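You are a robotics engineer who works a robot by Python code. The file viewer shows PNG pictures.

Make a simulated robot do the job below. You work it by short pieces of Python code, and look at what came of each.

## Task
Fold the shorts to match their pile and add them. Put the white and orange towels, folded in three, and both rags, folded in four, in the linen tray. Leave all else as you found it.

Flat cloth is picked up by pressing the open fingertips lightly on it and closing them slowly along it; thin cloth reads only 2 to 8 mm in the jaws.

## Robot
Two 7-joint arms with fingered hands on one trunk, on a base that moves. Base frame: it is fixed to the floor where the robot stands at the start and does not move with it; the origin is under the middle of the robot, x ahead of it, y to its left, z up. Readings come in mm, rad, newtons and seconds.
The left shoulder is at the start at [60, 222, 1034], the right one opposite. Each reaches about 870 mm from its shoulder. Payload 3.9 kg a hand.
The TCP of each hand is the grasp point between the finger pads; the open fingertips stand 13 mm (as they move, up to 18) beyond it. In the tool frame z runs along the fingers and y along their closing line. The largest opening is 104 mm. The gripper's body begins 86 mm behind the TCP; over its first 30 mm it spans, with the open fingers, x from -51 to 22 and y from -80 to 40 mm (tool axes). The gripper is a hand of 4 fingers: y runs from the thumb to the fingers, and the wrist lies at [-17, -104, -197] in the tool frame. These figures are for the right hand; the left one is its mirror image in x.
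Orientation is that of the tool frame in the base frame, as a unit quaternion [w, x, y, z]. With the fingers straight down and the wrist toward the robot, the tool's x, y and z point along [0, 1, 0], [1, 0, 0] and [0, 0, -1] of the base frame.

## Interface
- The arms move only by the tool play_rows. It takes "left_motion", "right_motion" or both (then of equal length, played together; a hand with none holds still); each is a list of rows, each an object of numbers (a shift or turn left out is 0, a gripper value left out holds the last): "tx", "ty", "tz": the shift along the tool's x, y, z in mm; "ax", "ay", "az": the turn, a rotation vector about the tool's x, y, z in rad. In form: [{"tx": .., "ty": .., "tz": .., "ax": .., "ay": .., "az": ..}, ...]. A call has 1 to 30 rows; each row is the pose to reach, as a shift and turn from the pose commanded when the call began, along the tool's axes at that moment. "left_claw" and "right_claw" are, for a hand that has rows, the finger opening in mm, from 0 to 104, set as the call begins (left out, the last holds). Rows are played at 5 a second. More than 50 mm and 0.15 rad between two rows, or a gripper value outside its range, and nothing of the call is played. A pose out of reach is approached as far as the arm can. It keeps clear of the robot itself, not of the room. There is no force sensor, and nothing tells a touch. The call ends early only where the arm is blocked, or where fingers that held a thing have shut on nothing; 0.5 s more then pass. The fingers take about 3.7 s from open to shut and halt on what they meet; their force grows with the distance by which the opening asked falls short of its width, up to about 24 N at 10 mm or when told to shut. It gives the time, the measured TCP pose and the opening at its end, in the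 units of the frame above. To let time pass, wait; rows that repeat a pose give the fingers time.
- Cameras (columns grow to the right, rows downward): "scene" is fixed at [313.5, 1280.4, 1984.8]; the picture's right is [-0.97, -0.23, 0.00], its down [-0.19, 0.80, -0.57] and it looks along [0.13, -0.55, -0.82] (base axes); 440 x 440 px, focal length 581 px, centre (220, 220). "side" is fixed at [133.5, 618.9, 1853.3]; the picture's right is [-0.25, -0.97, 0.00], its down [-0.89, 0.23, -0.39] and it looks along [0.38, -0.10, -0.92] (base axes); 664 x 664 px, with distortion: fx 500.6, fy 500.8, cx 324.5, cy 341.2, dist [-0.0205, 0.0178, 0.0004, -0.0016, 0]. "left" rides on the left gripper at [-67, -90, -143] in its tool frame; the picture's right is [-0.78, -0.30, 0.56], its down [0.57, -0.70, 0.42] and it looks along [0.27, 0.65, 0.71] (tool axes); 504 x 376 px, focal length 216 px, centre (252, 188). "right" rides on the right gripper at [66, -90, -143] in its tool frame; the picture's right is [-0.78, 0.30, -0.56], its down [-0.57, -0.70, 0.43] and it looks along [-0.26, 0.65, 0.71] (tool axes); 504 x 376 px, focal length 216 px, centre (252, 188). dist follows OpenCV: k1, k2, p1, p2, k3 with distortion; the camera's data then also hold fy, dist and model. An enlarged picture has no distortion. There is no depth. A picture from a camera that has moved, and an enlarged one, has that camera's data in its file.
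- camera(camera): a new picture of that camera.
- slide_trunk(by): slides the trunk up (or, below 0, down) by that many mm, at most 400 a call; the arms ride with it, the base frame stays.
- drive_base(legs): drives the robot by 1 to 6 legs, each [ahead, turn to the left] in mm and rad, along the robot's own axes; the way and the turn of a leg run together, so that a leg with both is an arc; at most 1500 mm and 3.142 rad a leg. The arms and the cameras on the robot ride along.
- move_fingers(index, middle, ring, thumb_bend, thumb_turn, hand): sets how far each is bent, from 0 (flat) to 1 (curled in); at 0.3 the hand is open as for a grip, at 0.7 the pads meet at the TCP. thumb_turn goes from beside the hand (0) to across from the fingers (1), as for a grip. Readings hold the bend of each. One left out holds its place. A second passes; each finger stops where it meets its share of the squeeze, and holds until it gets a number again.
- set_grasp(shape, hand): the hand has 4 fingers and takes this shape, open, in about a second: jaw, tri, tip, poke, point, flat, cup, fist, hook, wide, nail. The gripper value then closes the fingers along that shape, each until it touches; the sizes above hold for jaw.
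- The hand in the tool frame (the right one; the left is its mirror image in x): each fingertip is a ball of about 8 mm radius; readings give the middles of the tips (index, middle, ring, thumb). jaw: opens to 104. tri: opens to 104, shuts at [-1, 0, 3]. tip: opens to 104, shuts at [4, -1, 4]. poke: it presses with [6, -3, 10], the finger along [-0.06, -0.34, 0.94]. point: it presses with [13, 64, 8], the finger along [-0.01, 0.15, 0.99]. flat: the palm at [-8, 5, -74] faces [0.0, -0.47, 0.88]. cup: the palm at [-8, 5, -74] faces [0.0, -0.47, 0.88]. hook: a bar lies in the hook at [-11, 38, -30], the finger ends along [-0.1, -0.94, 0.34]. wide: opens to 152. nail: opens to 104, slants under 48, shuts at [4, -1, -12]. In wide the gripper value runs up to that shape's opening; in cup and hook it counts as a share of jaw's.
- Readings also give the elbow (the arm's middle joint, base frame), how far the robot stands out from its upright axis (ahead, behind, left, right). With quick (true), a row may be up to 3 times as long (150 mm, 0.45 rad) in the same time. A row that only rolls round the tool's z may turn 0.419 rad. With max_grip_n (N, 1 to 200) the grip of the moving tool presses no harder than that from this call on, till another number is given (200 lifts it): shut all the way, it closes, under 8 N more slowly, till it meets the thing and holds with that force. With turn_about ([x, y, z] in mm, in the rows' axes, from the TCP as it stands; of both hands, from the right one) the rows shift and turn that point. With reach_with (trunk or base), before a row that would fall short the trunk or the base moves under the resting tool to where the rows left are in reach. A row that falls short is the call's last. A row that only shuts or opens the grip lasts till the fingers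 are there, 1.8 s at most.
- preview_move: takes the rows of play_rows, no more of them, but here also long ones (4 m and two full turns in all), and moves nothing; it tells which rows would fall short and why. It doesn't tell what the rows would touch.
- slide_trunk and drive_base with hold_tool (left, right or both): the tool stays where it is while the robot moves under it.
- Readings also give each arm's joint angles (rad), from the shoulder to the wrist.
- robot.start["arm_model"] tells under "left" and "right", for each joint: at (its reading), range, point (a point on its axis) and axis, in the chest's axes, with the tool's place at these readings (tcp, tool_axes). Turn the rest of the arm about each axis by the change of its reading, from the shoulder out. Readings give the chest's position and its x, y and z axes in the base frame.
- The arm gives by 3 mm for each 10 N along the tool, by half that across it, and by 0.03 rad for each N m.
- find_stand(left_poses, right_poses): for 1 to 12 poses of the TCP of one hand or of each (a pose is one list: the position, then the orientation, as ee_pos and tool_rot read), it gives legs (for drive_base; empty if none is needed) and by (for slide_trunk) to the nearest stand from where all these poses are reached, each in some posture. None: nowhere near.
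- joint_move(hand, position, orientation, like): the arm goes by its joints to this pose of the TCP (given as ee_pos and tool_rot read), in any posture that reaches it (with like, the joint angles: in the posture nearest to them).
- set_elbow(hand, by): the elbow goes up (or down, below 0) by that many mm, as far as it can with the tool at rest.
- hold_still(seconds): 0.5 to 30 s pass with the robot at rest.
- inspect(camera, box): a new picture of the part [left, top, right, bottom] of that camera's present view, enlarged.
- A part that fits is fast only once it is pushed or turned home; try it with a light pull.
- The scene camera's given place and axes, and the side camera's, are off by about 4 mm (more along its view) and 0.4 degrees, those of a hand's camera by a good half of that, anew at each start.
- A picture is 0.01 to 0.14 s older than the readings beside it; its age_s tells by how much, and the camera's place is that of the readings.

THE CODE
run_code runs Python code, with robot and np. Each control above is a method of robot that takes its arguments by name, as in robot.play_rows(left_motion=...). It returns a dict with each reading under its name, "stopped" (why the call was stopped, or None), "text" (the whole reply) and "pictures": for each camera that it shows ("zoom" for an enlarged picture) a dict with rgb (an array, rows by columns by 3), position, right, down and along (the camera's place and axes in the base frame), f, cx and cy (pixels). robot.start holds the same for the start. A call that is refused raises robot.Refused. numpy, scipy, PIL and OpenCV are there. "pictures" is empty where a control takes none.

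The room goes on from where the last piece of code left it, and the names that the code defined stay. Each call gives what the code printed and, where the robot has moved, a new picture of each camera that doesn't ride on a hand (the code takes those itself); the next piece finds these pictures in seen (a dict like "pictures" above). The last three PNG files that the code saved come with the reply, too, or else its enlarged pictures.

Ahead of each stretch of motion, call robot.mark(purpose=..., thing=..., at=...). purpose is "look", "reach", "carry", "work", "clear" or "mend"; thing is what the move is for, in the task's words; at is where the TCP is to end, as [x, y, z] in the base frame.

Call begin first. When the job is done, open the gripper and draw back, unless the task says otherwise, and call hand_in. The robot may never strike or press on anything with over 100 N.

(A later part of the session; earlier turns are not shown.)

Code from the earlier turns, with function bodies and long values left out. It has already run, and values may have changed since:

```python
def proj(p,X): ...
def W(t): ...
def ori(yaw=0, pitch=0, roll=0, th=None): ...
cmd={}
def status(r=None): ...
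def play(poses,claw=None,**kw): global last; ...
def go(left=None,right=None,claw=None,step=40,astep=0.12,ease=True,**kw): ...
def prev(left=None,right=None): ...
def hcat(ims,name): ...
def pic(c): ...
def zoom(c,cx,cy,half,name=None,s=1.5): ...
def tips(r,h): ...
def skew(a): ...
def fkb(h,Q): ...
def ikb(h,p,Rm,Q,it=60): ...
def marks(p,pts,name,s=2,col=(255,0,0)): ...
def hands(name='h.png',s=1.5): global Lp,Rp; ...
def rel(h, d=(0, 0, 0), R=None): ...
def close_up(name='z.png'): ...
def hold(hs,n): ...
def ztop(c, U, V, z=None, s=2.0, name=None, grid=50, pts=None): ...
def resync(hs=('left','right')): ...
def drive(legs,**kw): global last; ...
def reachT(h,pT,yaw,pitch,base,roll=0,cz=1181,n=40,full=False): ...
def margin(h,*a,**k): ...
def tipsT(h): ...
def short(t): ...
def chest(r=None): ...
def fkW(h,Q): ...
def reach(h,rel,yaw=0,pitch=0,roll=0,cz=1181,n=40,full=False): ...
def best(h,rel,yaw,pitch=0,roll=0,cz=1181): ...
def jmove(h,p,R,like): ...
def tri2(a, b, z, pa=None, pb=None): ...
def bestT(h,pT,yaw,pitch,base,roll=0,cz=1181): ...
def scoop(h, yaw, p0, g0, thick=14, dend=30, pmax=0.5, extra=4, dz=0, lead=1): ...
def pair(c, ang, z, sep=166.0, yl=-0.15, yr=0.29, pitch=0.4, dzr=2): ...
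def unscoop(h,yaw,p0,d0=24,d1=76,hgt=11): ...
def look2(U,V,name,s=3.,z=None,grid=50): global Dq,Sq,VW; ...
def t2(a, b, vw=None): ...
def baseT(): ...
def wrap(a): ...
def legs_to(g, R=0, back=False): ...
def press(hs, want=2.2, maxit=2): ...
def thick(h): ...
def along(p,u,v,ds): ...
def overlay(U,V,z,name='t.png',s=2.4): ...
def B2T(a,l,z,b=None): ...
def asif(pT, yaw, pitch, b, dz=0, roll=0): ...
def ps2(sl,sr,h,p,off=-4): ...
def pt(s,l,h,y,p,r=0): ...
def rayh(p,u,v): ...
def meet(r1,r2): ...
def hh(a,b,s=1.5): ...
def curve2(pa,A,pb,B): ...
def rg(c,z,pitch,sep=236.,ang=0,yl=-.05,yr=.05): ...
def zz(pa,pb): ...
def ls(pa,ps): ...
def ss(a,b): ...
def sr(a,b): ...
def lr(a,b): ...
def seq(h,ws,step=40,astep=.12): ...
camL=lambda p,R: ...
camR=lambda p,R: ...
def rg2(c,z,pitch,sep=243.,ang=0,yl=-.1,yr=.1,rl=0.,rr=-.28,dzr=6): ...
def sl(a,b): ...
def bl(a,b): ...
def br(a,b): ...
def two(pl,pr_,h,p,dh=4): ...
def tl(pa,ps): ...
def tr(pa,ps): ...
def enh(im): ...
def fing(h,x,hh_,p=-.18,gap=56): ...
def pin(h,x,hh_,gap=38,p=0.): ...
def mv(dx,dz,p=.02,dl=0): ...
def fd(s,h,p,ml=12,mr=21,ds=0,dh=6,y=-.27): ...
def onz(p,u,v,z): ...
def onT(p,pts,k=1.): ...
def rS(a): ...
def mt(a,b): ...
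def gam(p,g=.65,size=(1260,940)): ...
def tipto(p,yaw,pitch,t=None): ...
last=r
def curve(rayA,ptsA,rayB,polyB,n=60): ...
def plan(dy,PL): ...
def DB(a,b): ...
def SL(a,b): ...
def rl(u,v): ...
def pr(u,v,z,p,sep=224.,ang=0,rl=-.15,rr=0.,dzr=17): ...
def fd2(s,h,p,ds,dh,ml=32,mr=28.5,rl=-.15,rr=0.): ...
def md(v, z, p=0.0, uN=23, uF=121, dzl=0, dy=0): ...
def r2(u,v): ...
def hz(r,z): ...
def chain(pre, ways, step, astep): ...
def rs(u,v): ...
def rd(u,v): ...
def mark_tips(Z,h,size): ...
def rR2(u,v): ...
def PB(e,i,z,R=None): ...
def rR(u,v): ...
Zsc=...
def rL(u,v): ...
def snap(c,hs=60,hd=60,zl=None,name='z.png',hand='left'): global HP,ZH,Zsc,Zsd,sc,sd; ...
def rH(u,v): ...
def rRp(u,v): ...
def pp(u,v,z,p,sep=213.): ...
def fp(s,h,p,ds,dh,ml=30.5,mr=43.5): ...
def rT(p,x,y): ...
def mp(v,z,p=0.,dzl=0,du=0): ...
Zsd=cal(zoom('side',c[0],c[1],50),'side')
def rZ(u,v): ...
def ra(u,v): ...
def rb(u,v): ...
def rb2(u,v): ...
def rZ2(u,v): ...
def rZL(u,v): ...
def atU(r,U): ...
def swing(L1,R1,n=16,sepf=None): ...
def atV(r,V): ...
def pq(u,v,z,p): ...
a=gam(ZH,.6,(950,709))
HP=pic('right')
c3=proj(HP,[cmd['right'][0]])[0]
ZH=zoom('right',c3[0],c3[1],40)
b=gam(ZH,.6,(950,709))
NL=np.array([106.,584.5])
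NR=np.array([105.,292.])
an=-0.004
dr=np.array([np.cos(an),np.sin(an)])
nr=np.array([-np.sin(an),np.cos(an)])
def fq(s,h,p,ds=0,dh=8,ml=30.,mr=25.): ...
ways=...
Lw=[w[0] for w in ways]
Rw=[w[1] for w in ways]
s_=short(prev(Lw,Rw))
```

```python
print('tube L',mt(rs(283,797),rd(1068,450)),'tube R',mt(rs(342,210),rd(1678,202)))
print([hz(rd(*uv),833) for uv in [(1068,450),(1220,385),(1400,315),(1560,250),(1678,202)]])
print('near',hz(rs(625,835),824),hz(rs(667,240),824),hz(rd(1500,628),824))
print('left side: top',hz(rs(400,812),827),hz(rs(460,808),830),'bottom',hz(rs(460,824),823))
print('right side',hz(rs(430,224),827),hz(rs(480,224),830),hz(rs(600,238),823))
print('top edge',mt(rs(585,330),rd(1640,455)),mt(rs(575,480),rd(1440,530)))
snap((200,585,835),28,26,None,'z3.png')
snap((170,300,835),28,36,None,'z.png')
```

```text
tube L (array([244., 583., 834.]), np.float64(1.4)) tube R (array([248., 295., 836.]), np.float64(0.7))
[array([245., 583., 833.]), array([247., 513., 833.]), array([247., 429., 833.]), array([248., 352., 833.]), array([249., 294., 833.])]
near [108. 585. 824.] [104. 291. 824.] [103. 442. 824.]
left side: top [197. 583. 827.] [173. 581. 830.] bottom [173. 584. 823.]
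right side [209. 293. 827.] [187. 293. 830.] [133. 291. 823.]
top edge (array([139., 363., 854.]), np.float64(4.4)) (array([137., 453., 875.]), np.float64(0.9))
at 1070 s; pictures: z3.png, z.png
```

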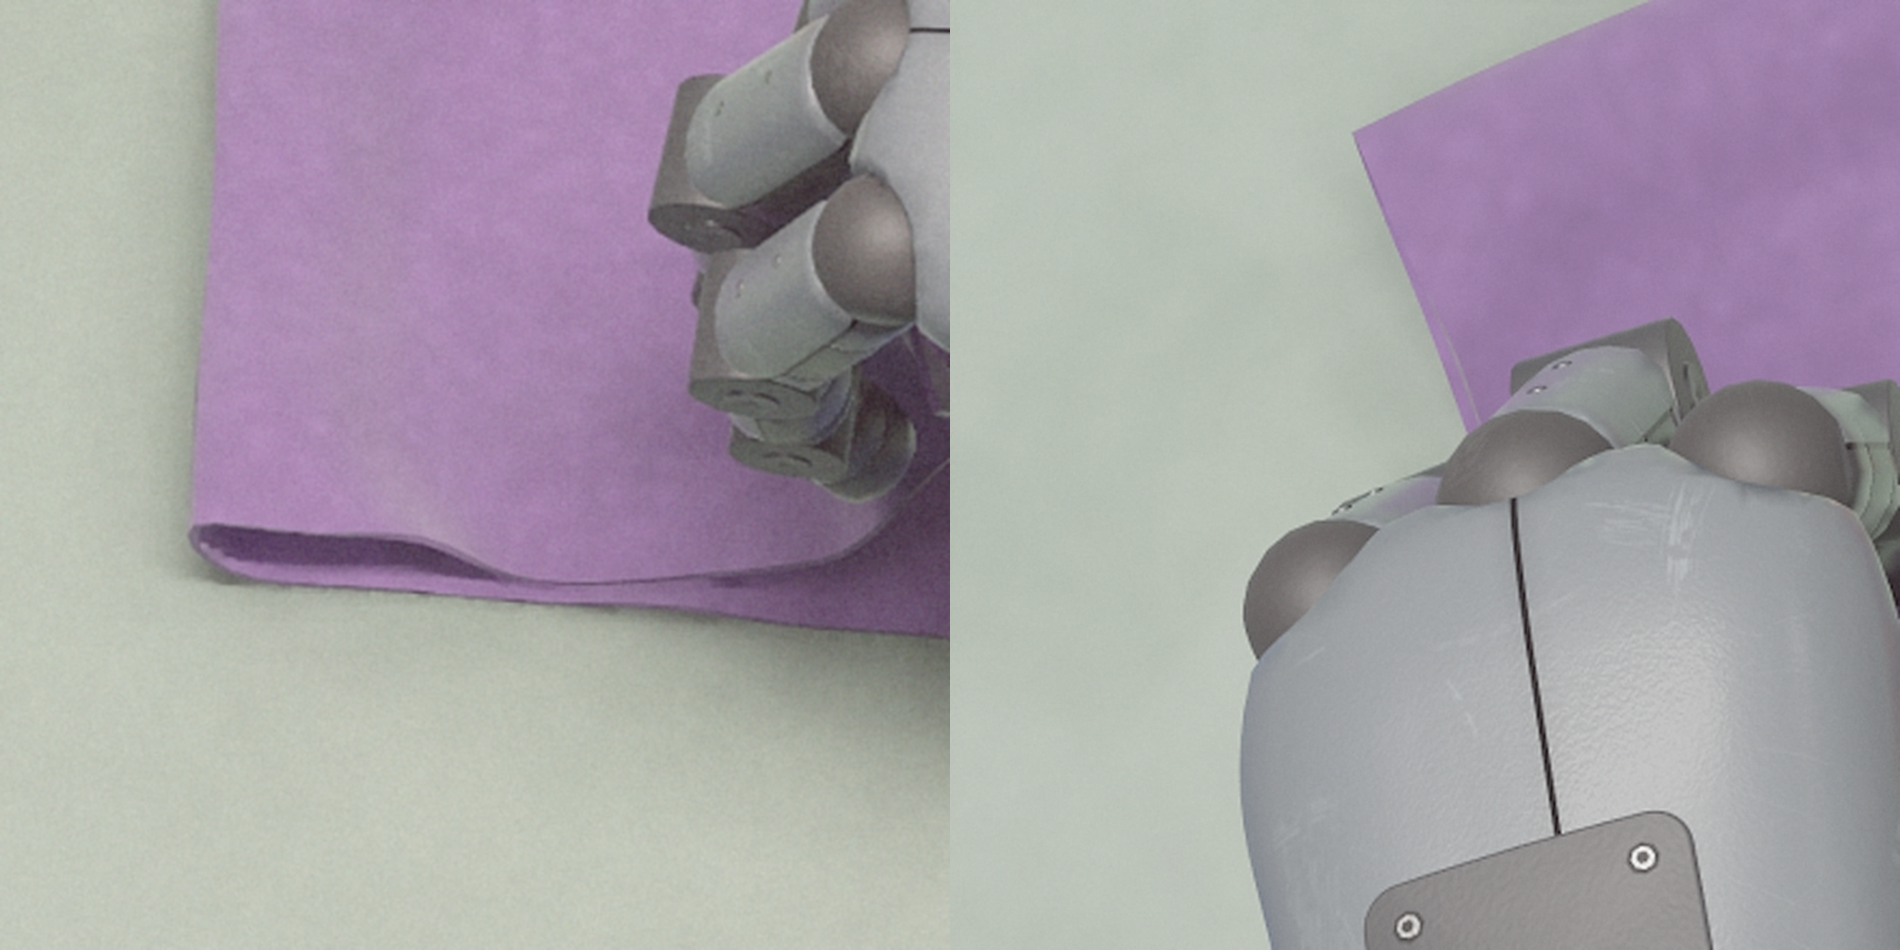

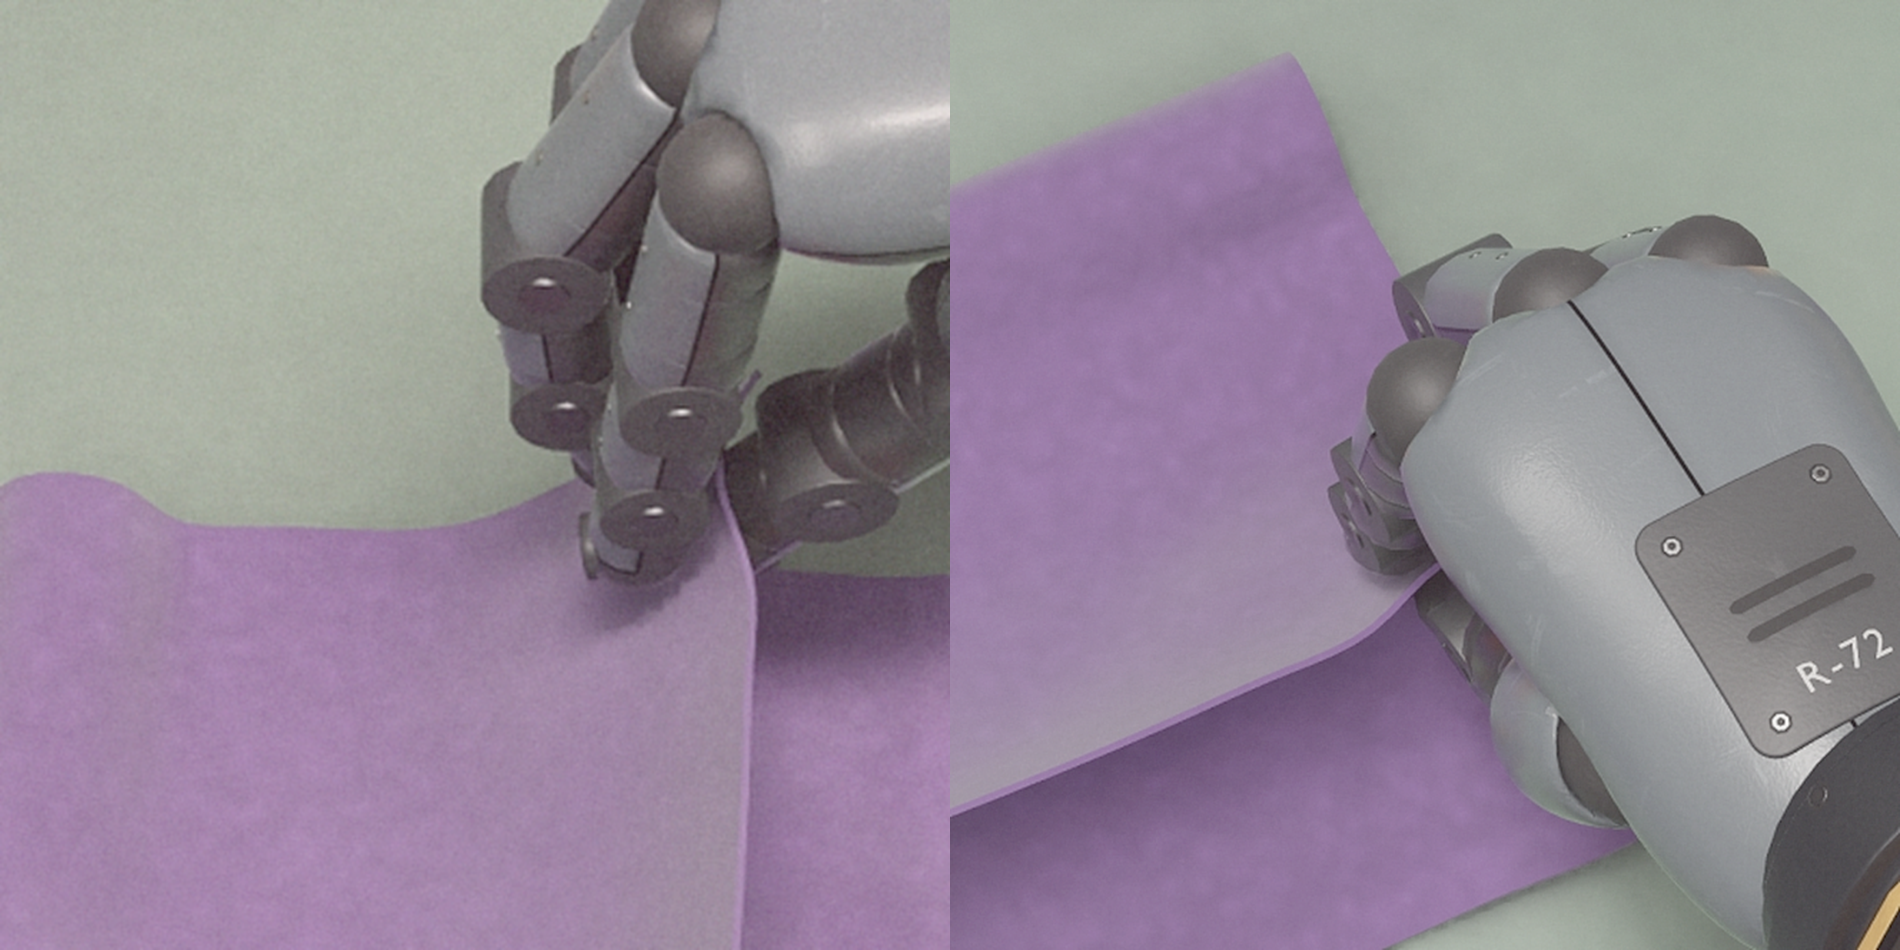

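```python
ways=[fq(37,33,.44,ds=-2),fq(33,26,.47,ds=-3)]
Lw=[w[0] for w in ways];Rw=[w[1] for w in ways]
go(left=Lw,right=Rw,step=10)
status();print(thick('left'),thick('right'))
snap((170,443,840),85,95)
hands('h.png',1.9)
```

```text
left T [140.5 555.  849.1] err [1.5 0.9 0.8] rot err 0.004 gap 0.0 elb [-330.  798.  972.] q [-0.01  0.8  -0.59  2.02 -0.22 -0.62  1.13]
right T [135.3 316.3 855.8] err [ 0.3 -0.6 -0.5] rot err 0.004 gap 0.0 elb [-183.  -28. 1032.] q [ 0.64  0.86 -1.31  1.99 -0.34 -1.15  1.64]
base [-423.  381.] -0.004 chest z 1186.3 t 1071.5 stopped None
[-1.4 -0.5] [1.9 5.6]
at 1075 s; pictures: scene, side, z.png, h.png
```

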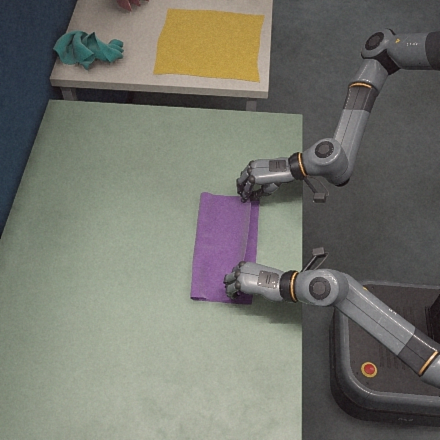

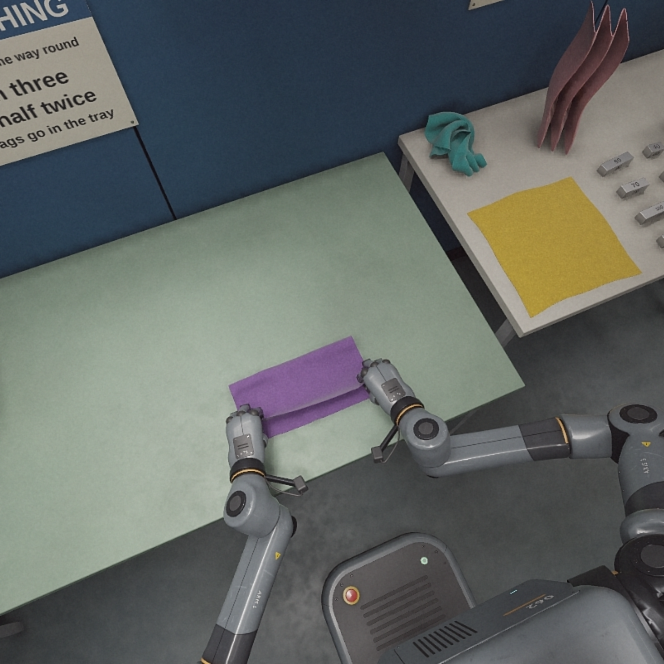

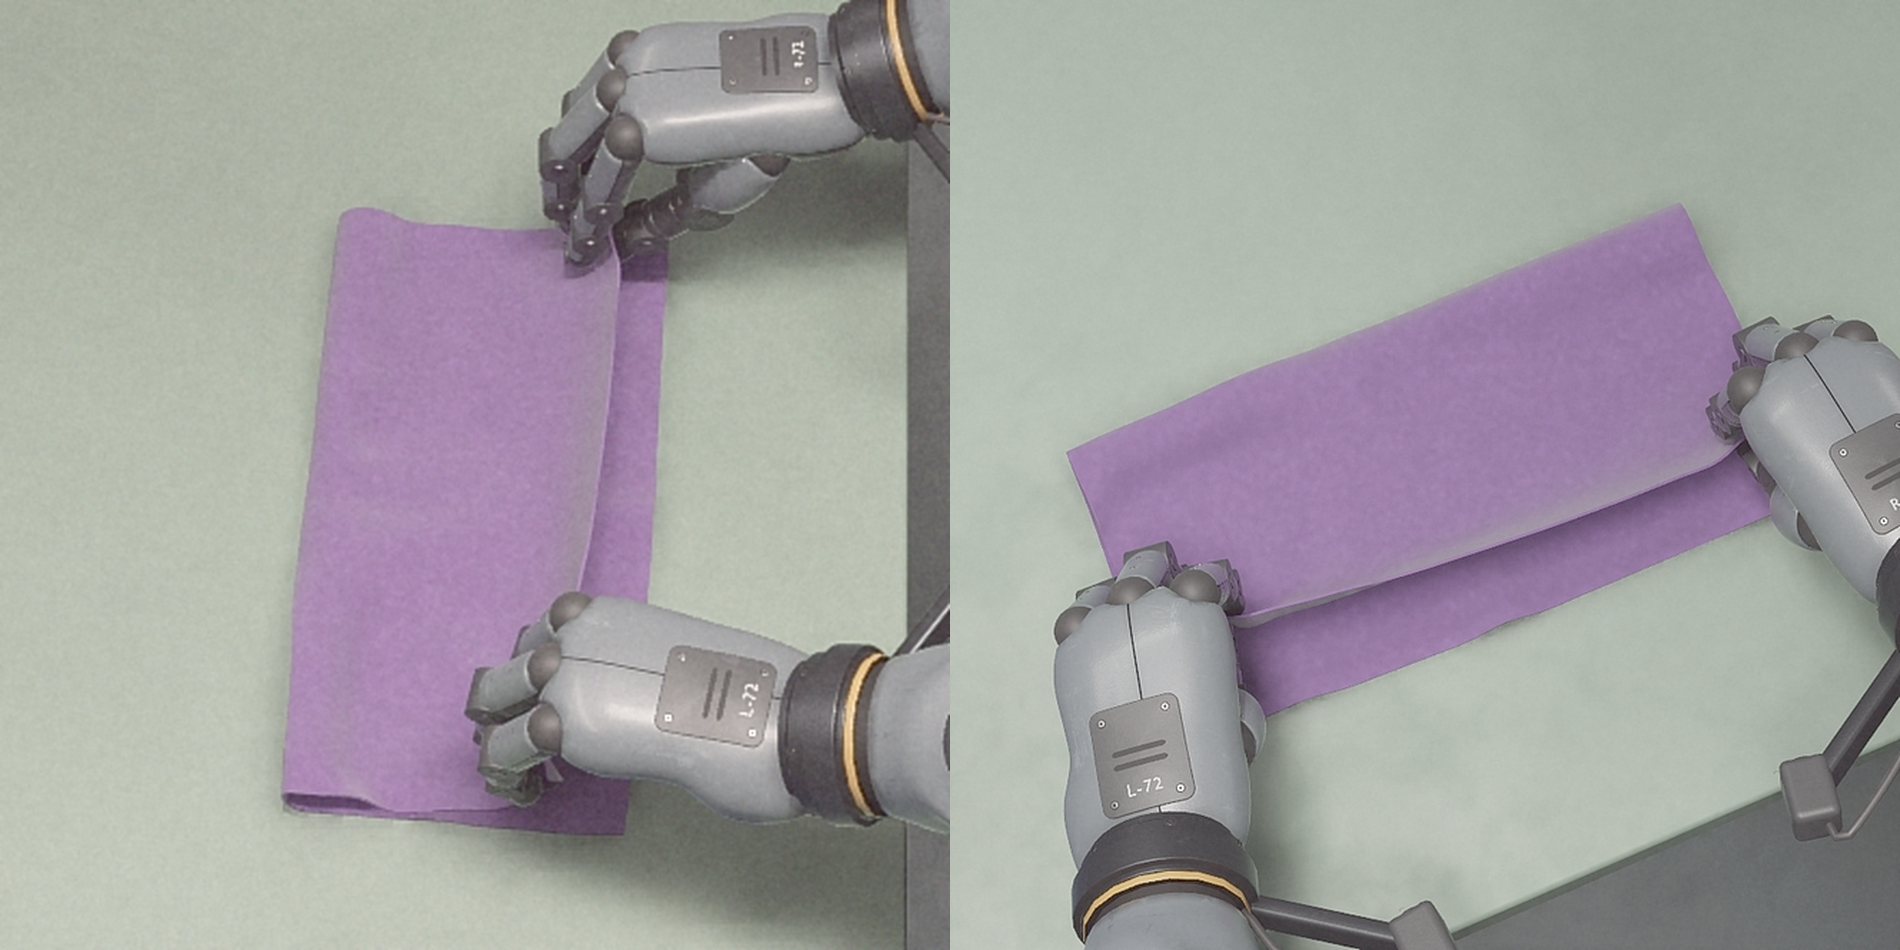

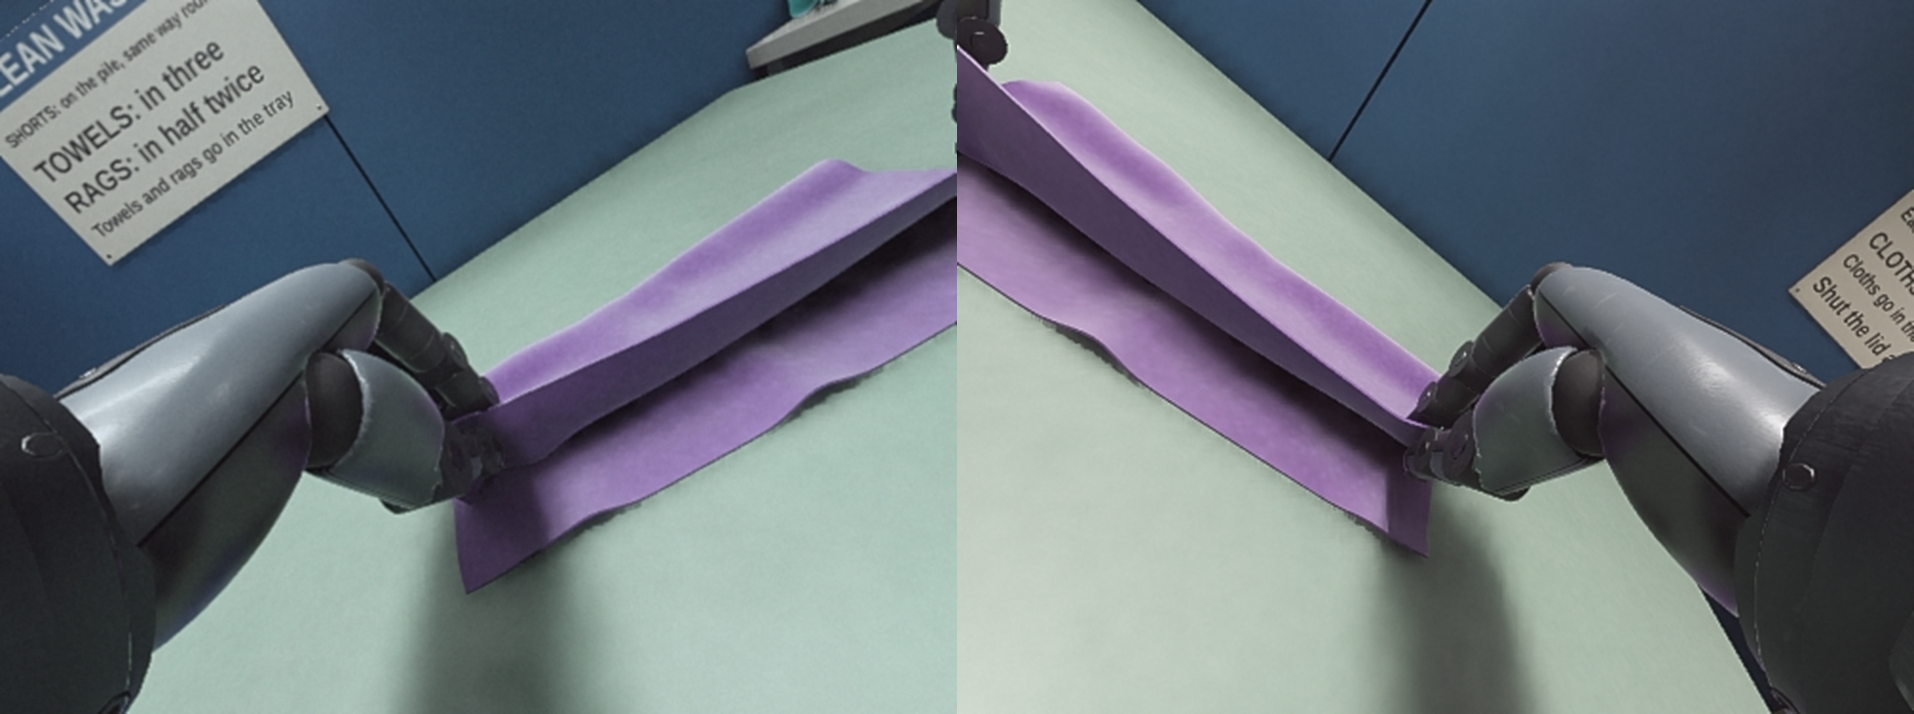

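```python
rows=[fq(33,26.5,.47,ds=-3),fq(32,26.5,.47,ds=-3),fq(30,26.5,.47,ds=-3),fq(25,26,.46,ds=-3,dh=7),fq(17,25,.45,ds=-2,dh=6),fq(7,24,.44,ds=-1,dh=6),fq(-4,24,.43,dh=6),fq(-14,25,.42,dh=6),fq(-22,30,.4,dh=6),fq(-26,45,.36,dh=6),fq(-22,66,.3,dh=4),fq(-12,85,.25,dh=2)]
S={'left':[r_[0] for r_ in rows],'right':[r_[1] for r_ in rows]}
s_=short(prev(S['left'],S['right']));print(s_)
if s_.startswith('every'):
    robot.mark(purpose='clear',thing='purple rag',at=[float(x) for x in S['right'][-1][0]])
    play(S,claw=dict(left=16,right=16))
    status()
    snap((170,443,840),85,95)
    hands('h.png',1.9)
```

```text
every row is in reach
left T [ 95.1 554.2 907.3] err [ 1.3 -0.1  0. ] rot err 0.003 gap 17.9 elb [-306.  845. 1032.] q [ 0.08  1.06 -0.56  2.33  0.21 -0.97  1.1 ]
right T [ 94.2 316.6 909.3] err [ 1.1 -0.3  0. ] rot err 0.004 gap 17.7 elb [-173.  -38. 1057.] q [ 0.7   0.92 -1.19  2.25  0.07 -1.35  1.45]
base [-423.  381.] -0.004 chest z 1186.0 t 1083.1 stopped None
at 1083 s; pictures: scene, side, z.png, h.png
```

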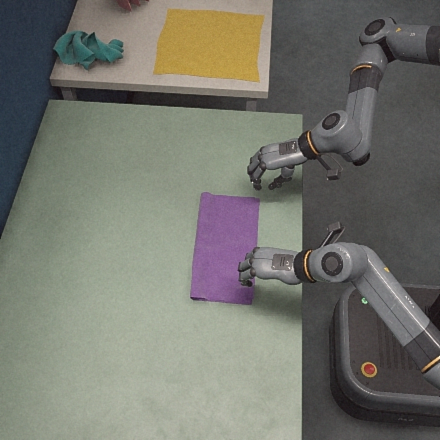

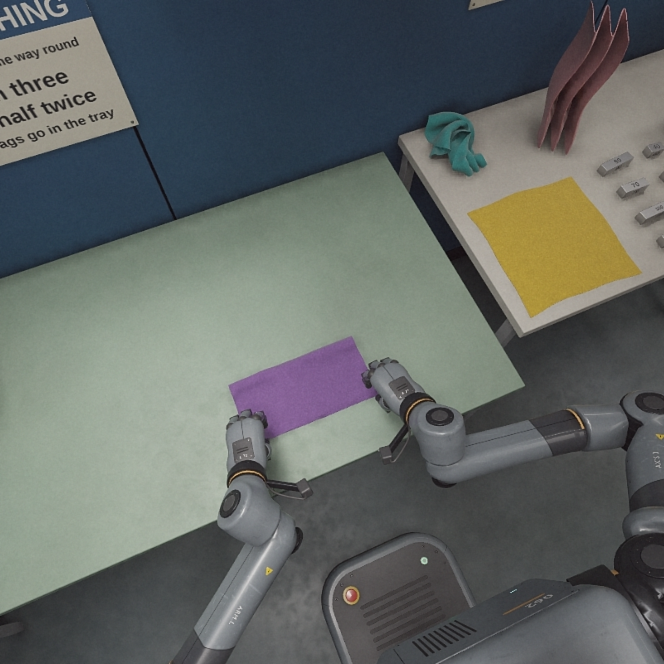

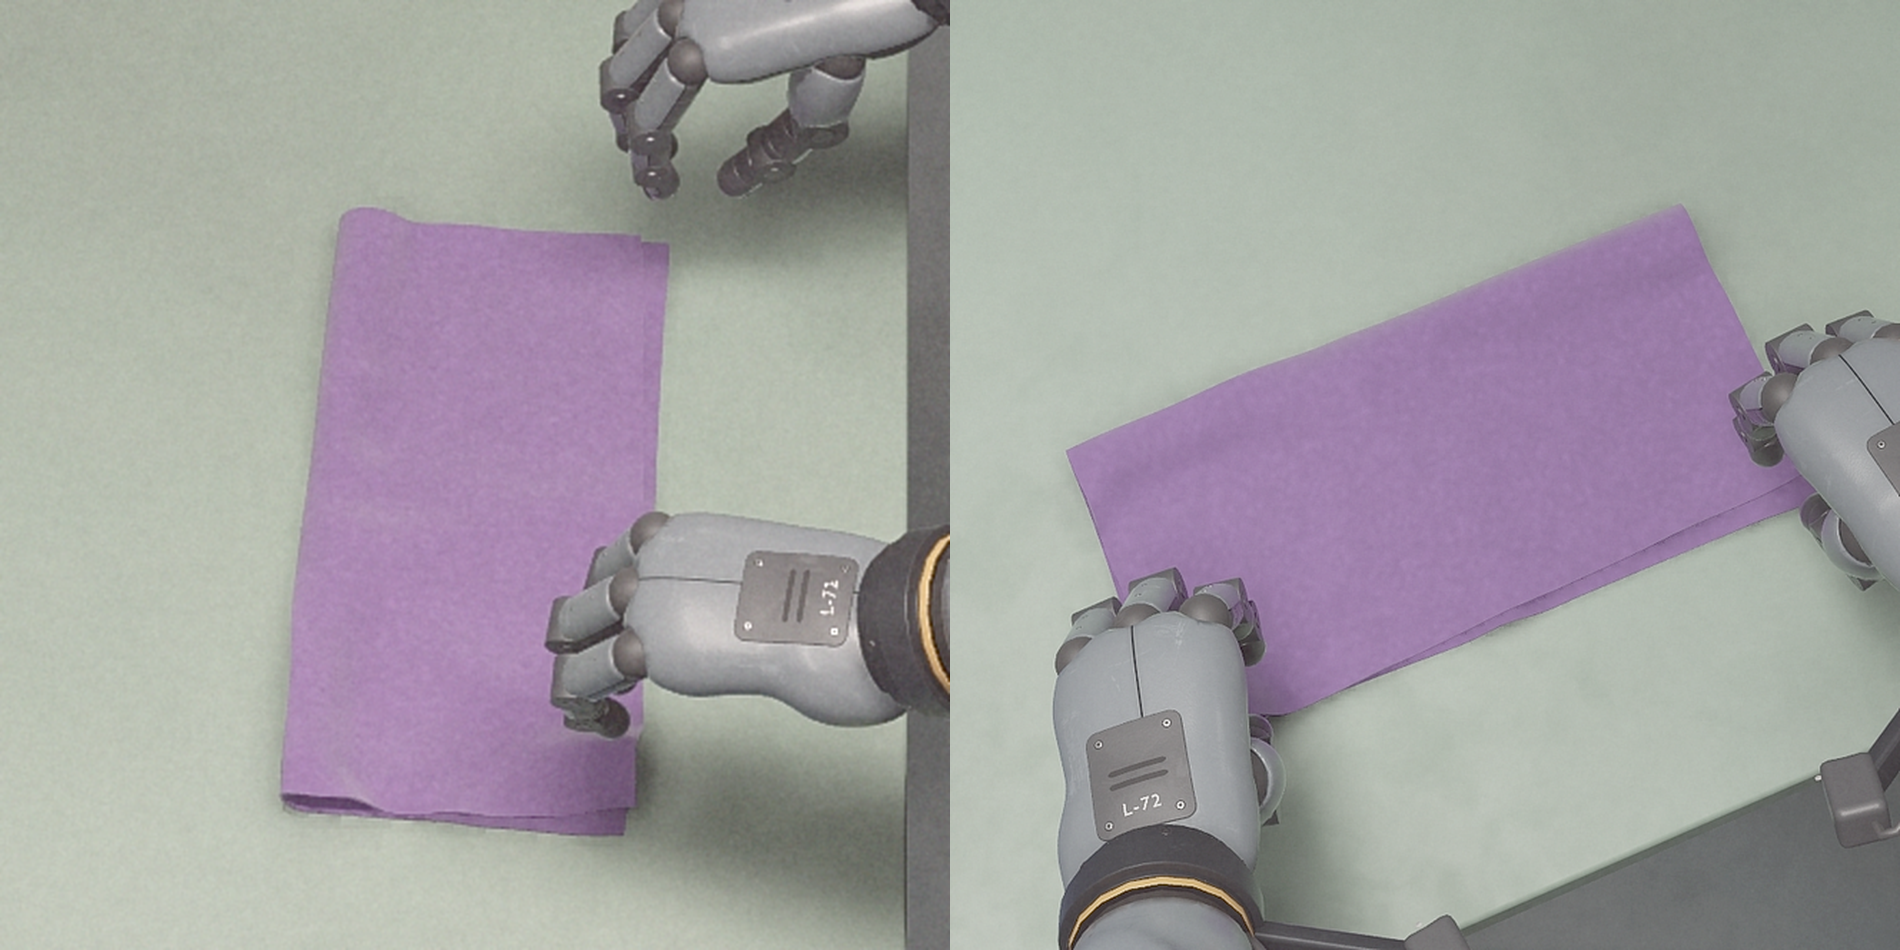

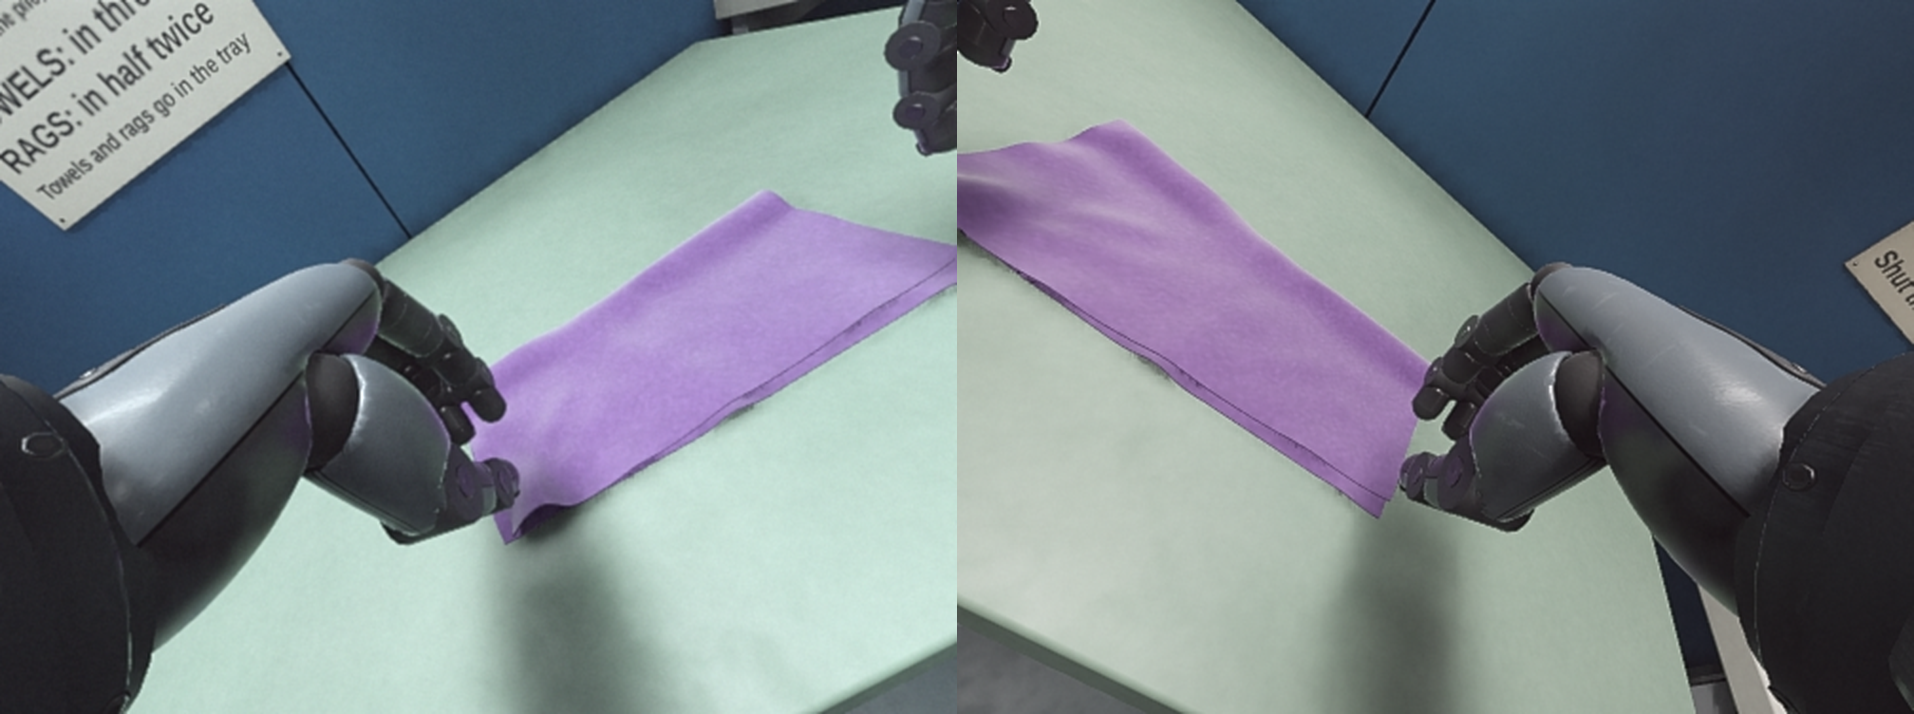

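```python
print('corners low',hz(rs(625,835),823),hz(rs(668,244),823),'top',hz(rs(635,806),826),hz(rs(641,235),826))
print('tube',[hz(rd(*uv),832) for uv in [(1068,451),(1240,375),(1400,315),(1560,252),(1680,205)]])
print('near',hz(rd(1500,627),824),hz(rd(1500,613),826))
mn=np.array([103.,438.]);am=0.;dw=np.array([1.,0]);dl=np.array([0,1.])
for uN,uF in [(57,137),(58,136),(55,139)]:
    e=[md(0,z,0,uN,uF,dzl=-3) for z in (875,842)]
    Lw=[(W([200,570,905]),ori(-.75,.15,-.05)),(W([246,498,895]),ori(-1.38,.03))]+[x[0] for x in e]
    Rw=[(W([128,348,905]),ori(.83,.15)),(W([152,418,895]),ori(1.42,.03))]+[x[1] for x in e]
    e2=md(0,975,0,uN,uF,dzl=-3)
    print(uN,uF,short(prev(Lw+[e2[0]],Rw+[e2[1]])))
```

```text
corners low [108. 584. 823.] [103. 292. 823.] top [104. 573. 826.] [115. 290. 826.]
tube [array([245., 583., 832.]), array([249., 503., 832.]), array([247., 429., 832.]), array([248., 352., 832.]), array([248., 294., 832.])]
near [103. 441. 824.] [108. 439. 826.]
57 137 every row is in reach
58 136 every row is in reach
55 139 every row is in reach
at 1083 s; pictures: scene, side
```

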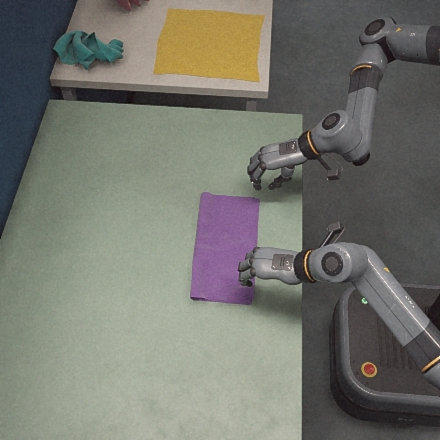

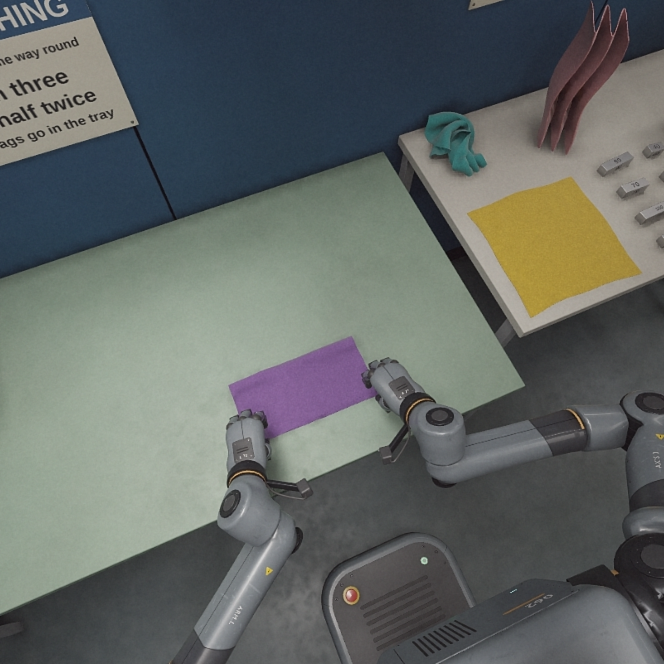

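```python
def mq(v,z,p=0.,dzl=-3): return md(v,z,p,uN=57,uF=137,dzl=dzl)
e=[mq(0,z) for z in (875,848)]
Lw=[(W([200,570,905]),ori(-.75,.15,-.05)),(W([246,498,895]),ori(-1.38,.03))]+[x[0] for x in e]
Rw=[(W([128,348,905]),ori(.83,.15)),(W([152,418,895]),ori(1.42,.03))]+[x[1] for x in e]
robot.mark(purpose='reach',thing='purple rag',at=[float(x) for x in mq(0,835)[1][0]])
go(left=Lw,right=Rw,claw=dict(left=74,right=74),step=28,astep=.11)
status();print(tipsT('left'),tipsT('right'))
snap((200,438,840),70,80)
hands('h.png',1.9)
```

```text
left T [240.8 437.7 845.6] err [ 0.8 -0.1  0.6] rot err 0.006 gap 72.2 elb [ -70.  664. 1095.] q [ 1.09  0.5  -0.9   0.98  1.69 -1.21 -1.09]
right T [160.6 437.4 847.5] err [ 0.7 -0.5 -0.5] rot err 0.007 gap 72.7 elb [ -61.   90. 1134.] q [ 1.25  0.56 -1.33  1.37  1.8  -0.86 -0.7 ]
base [-423.  381.] -0.004 chest z 1185.7 t 1087.1 stopped None
[[231. 393. 841.]
 [251. 393. 842.]
 [273. 393. 845.]
 [240. 484. 843.]] [[150. 481. 844.]
 [172. 483. 844.]
 [194. 482. 848.]
 [160. 391. 844.]]
at 1087 s; pictures: scene, side, z.png, h.png
```

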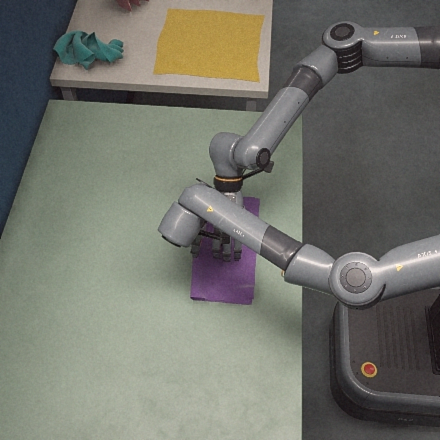

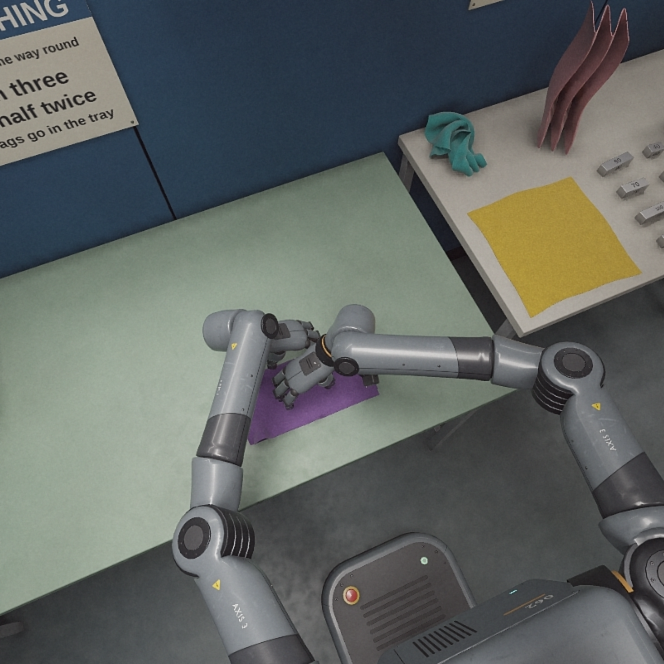

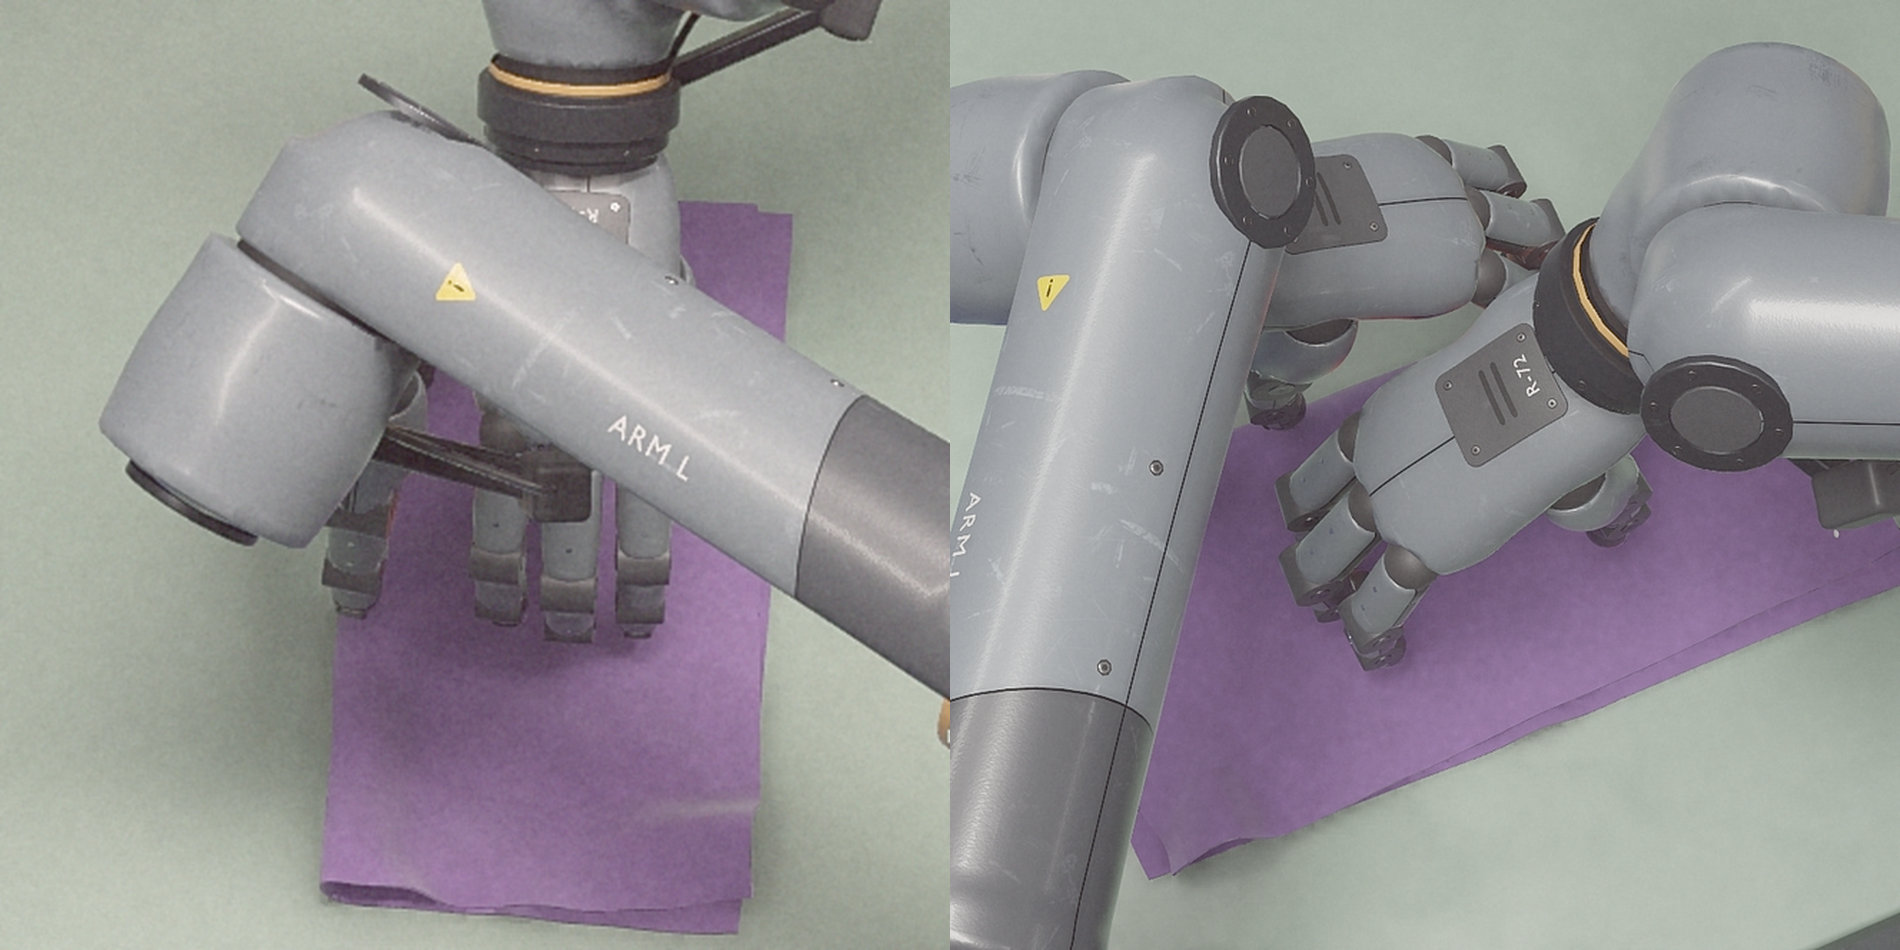

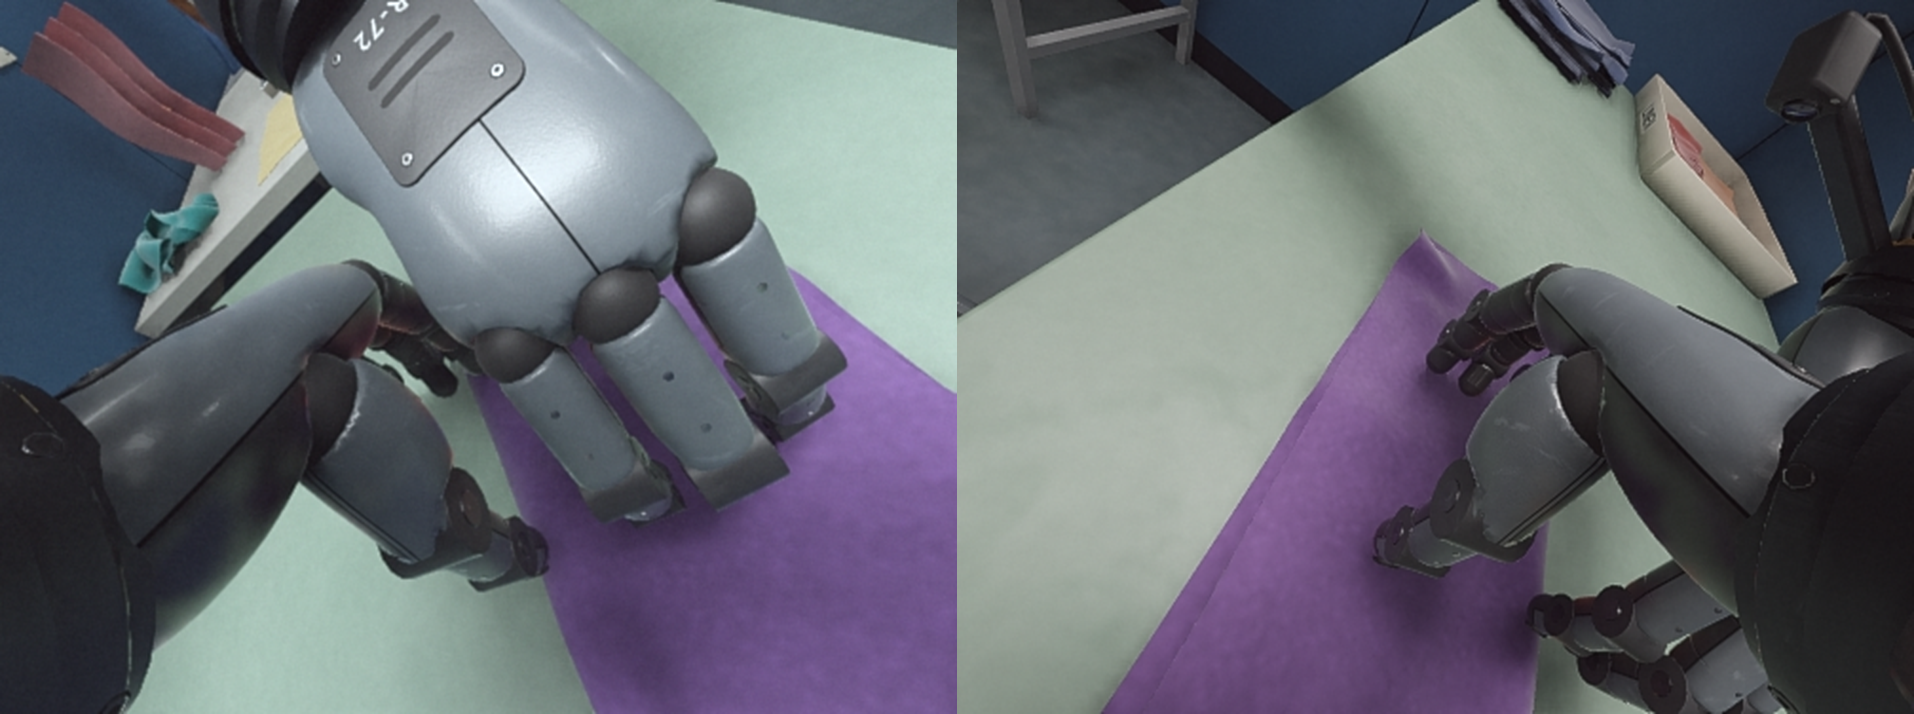

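```python
for nm,h,i in [('Lthumb','left',3),('Lindex','left',0),('Rindex','right',0),('Rmid','right',1),('Rthumb','right',3)]:
    t=tips(last,h)[i]
    print(nm,(proj(Zsc,[t])[0]*950/Zsc['rgb'].shape[1]).round(),(proj(Zsd,[t])[0]*950/Zsd['rgb'].shape[1]+[950,0]).round())
print('Lthumb',hz(rd(1276,407),842),'Rindex',hz(rd(1385,648),840),'Rthumb',hz(rd(1607,526),840))
snap((225,484,840),22,30,None,'z.png')
for nm,h,i in [('Lthumb','left',3),('Rring','right',2)]:
    t=tips(last,h)[i]
    print(nm,(proj(Zsc,[t])[0]*950/Zsc['rgb'].shape[1]).round(),(proj(Zsd,[t])[0]*950/Zsd['rgb'].shape[1]+[950,0]).round())
```

```text
Lthumb [364. 611.] [1278.  425.]
Lindex [417. 391.] [1519.  356.]
Rindex [631. 621.] [1375.  643.]
Rmid [567. 619.] [1350.  590.]
Rthumb [618. 395.] [1599.  521.]
Lthumb [247. 482. 842.] Rindex [148. 479. 840.] Rthumb [159. 389. 840.]
Lthumb [403. 561.] [1412.  375.]
Rring [835. 550.] [1543.  654.]
at 1087 s; pictures: z.png
```

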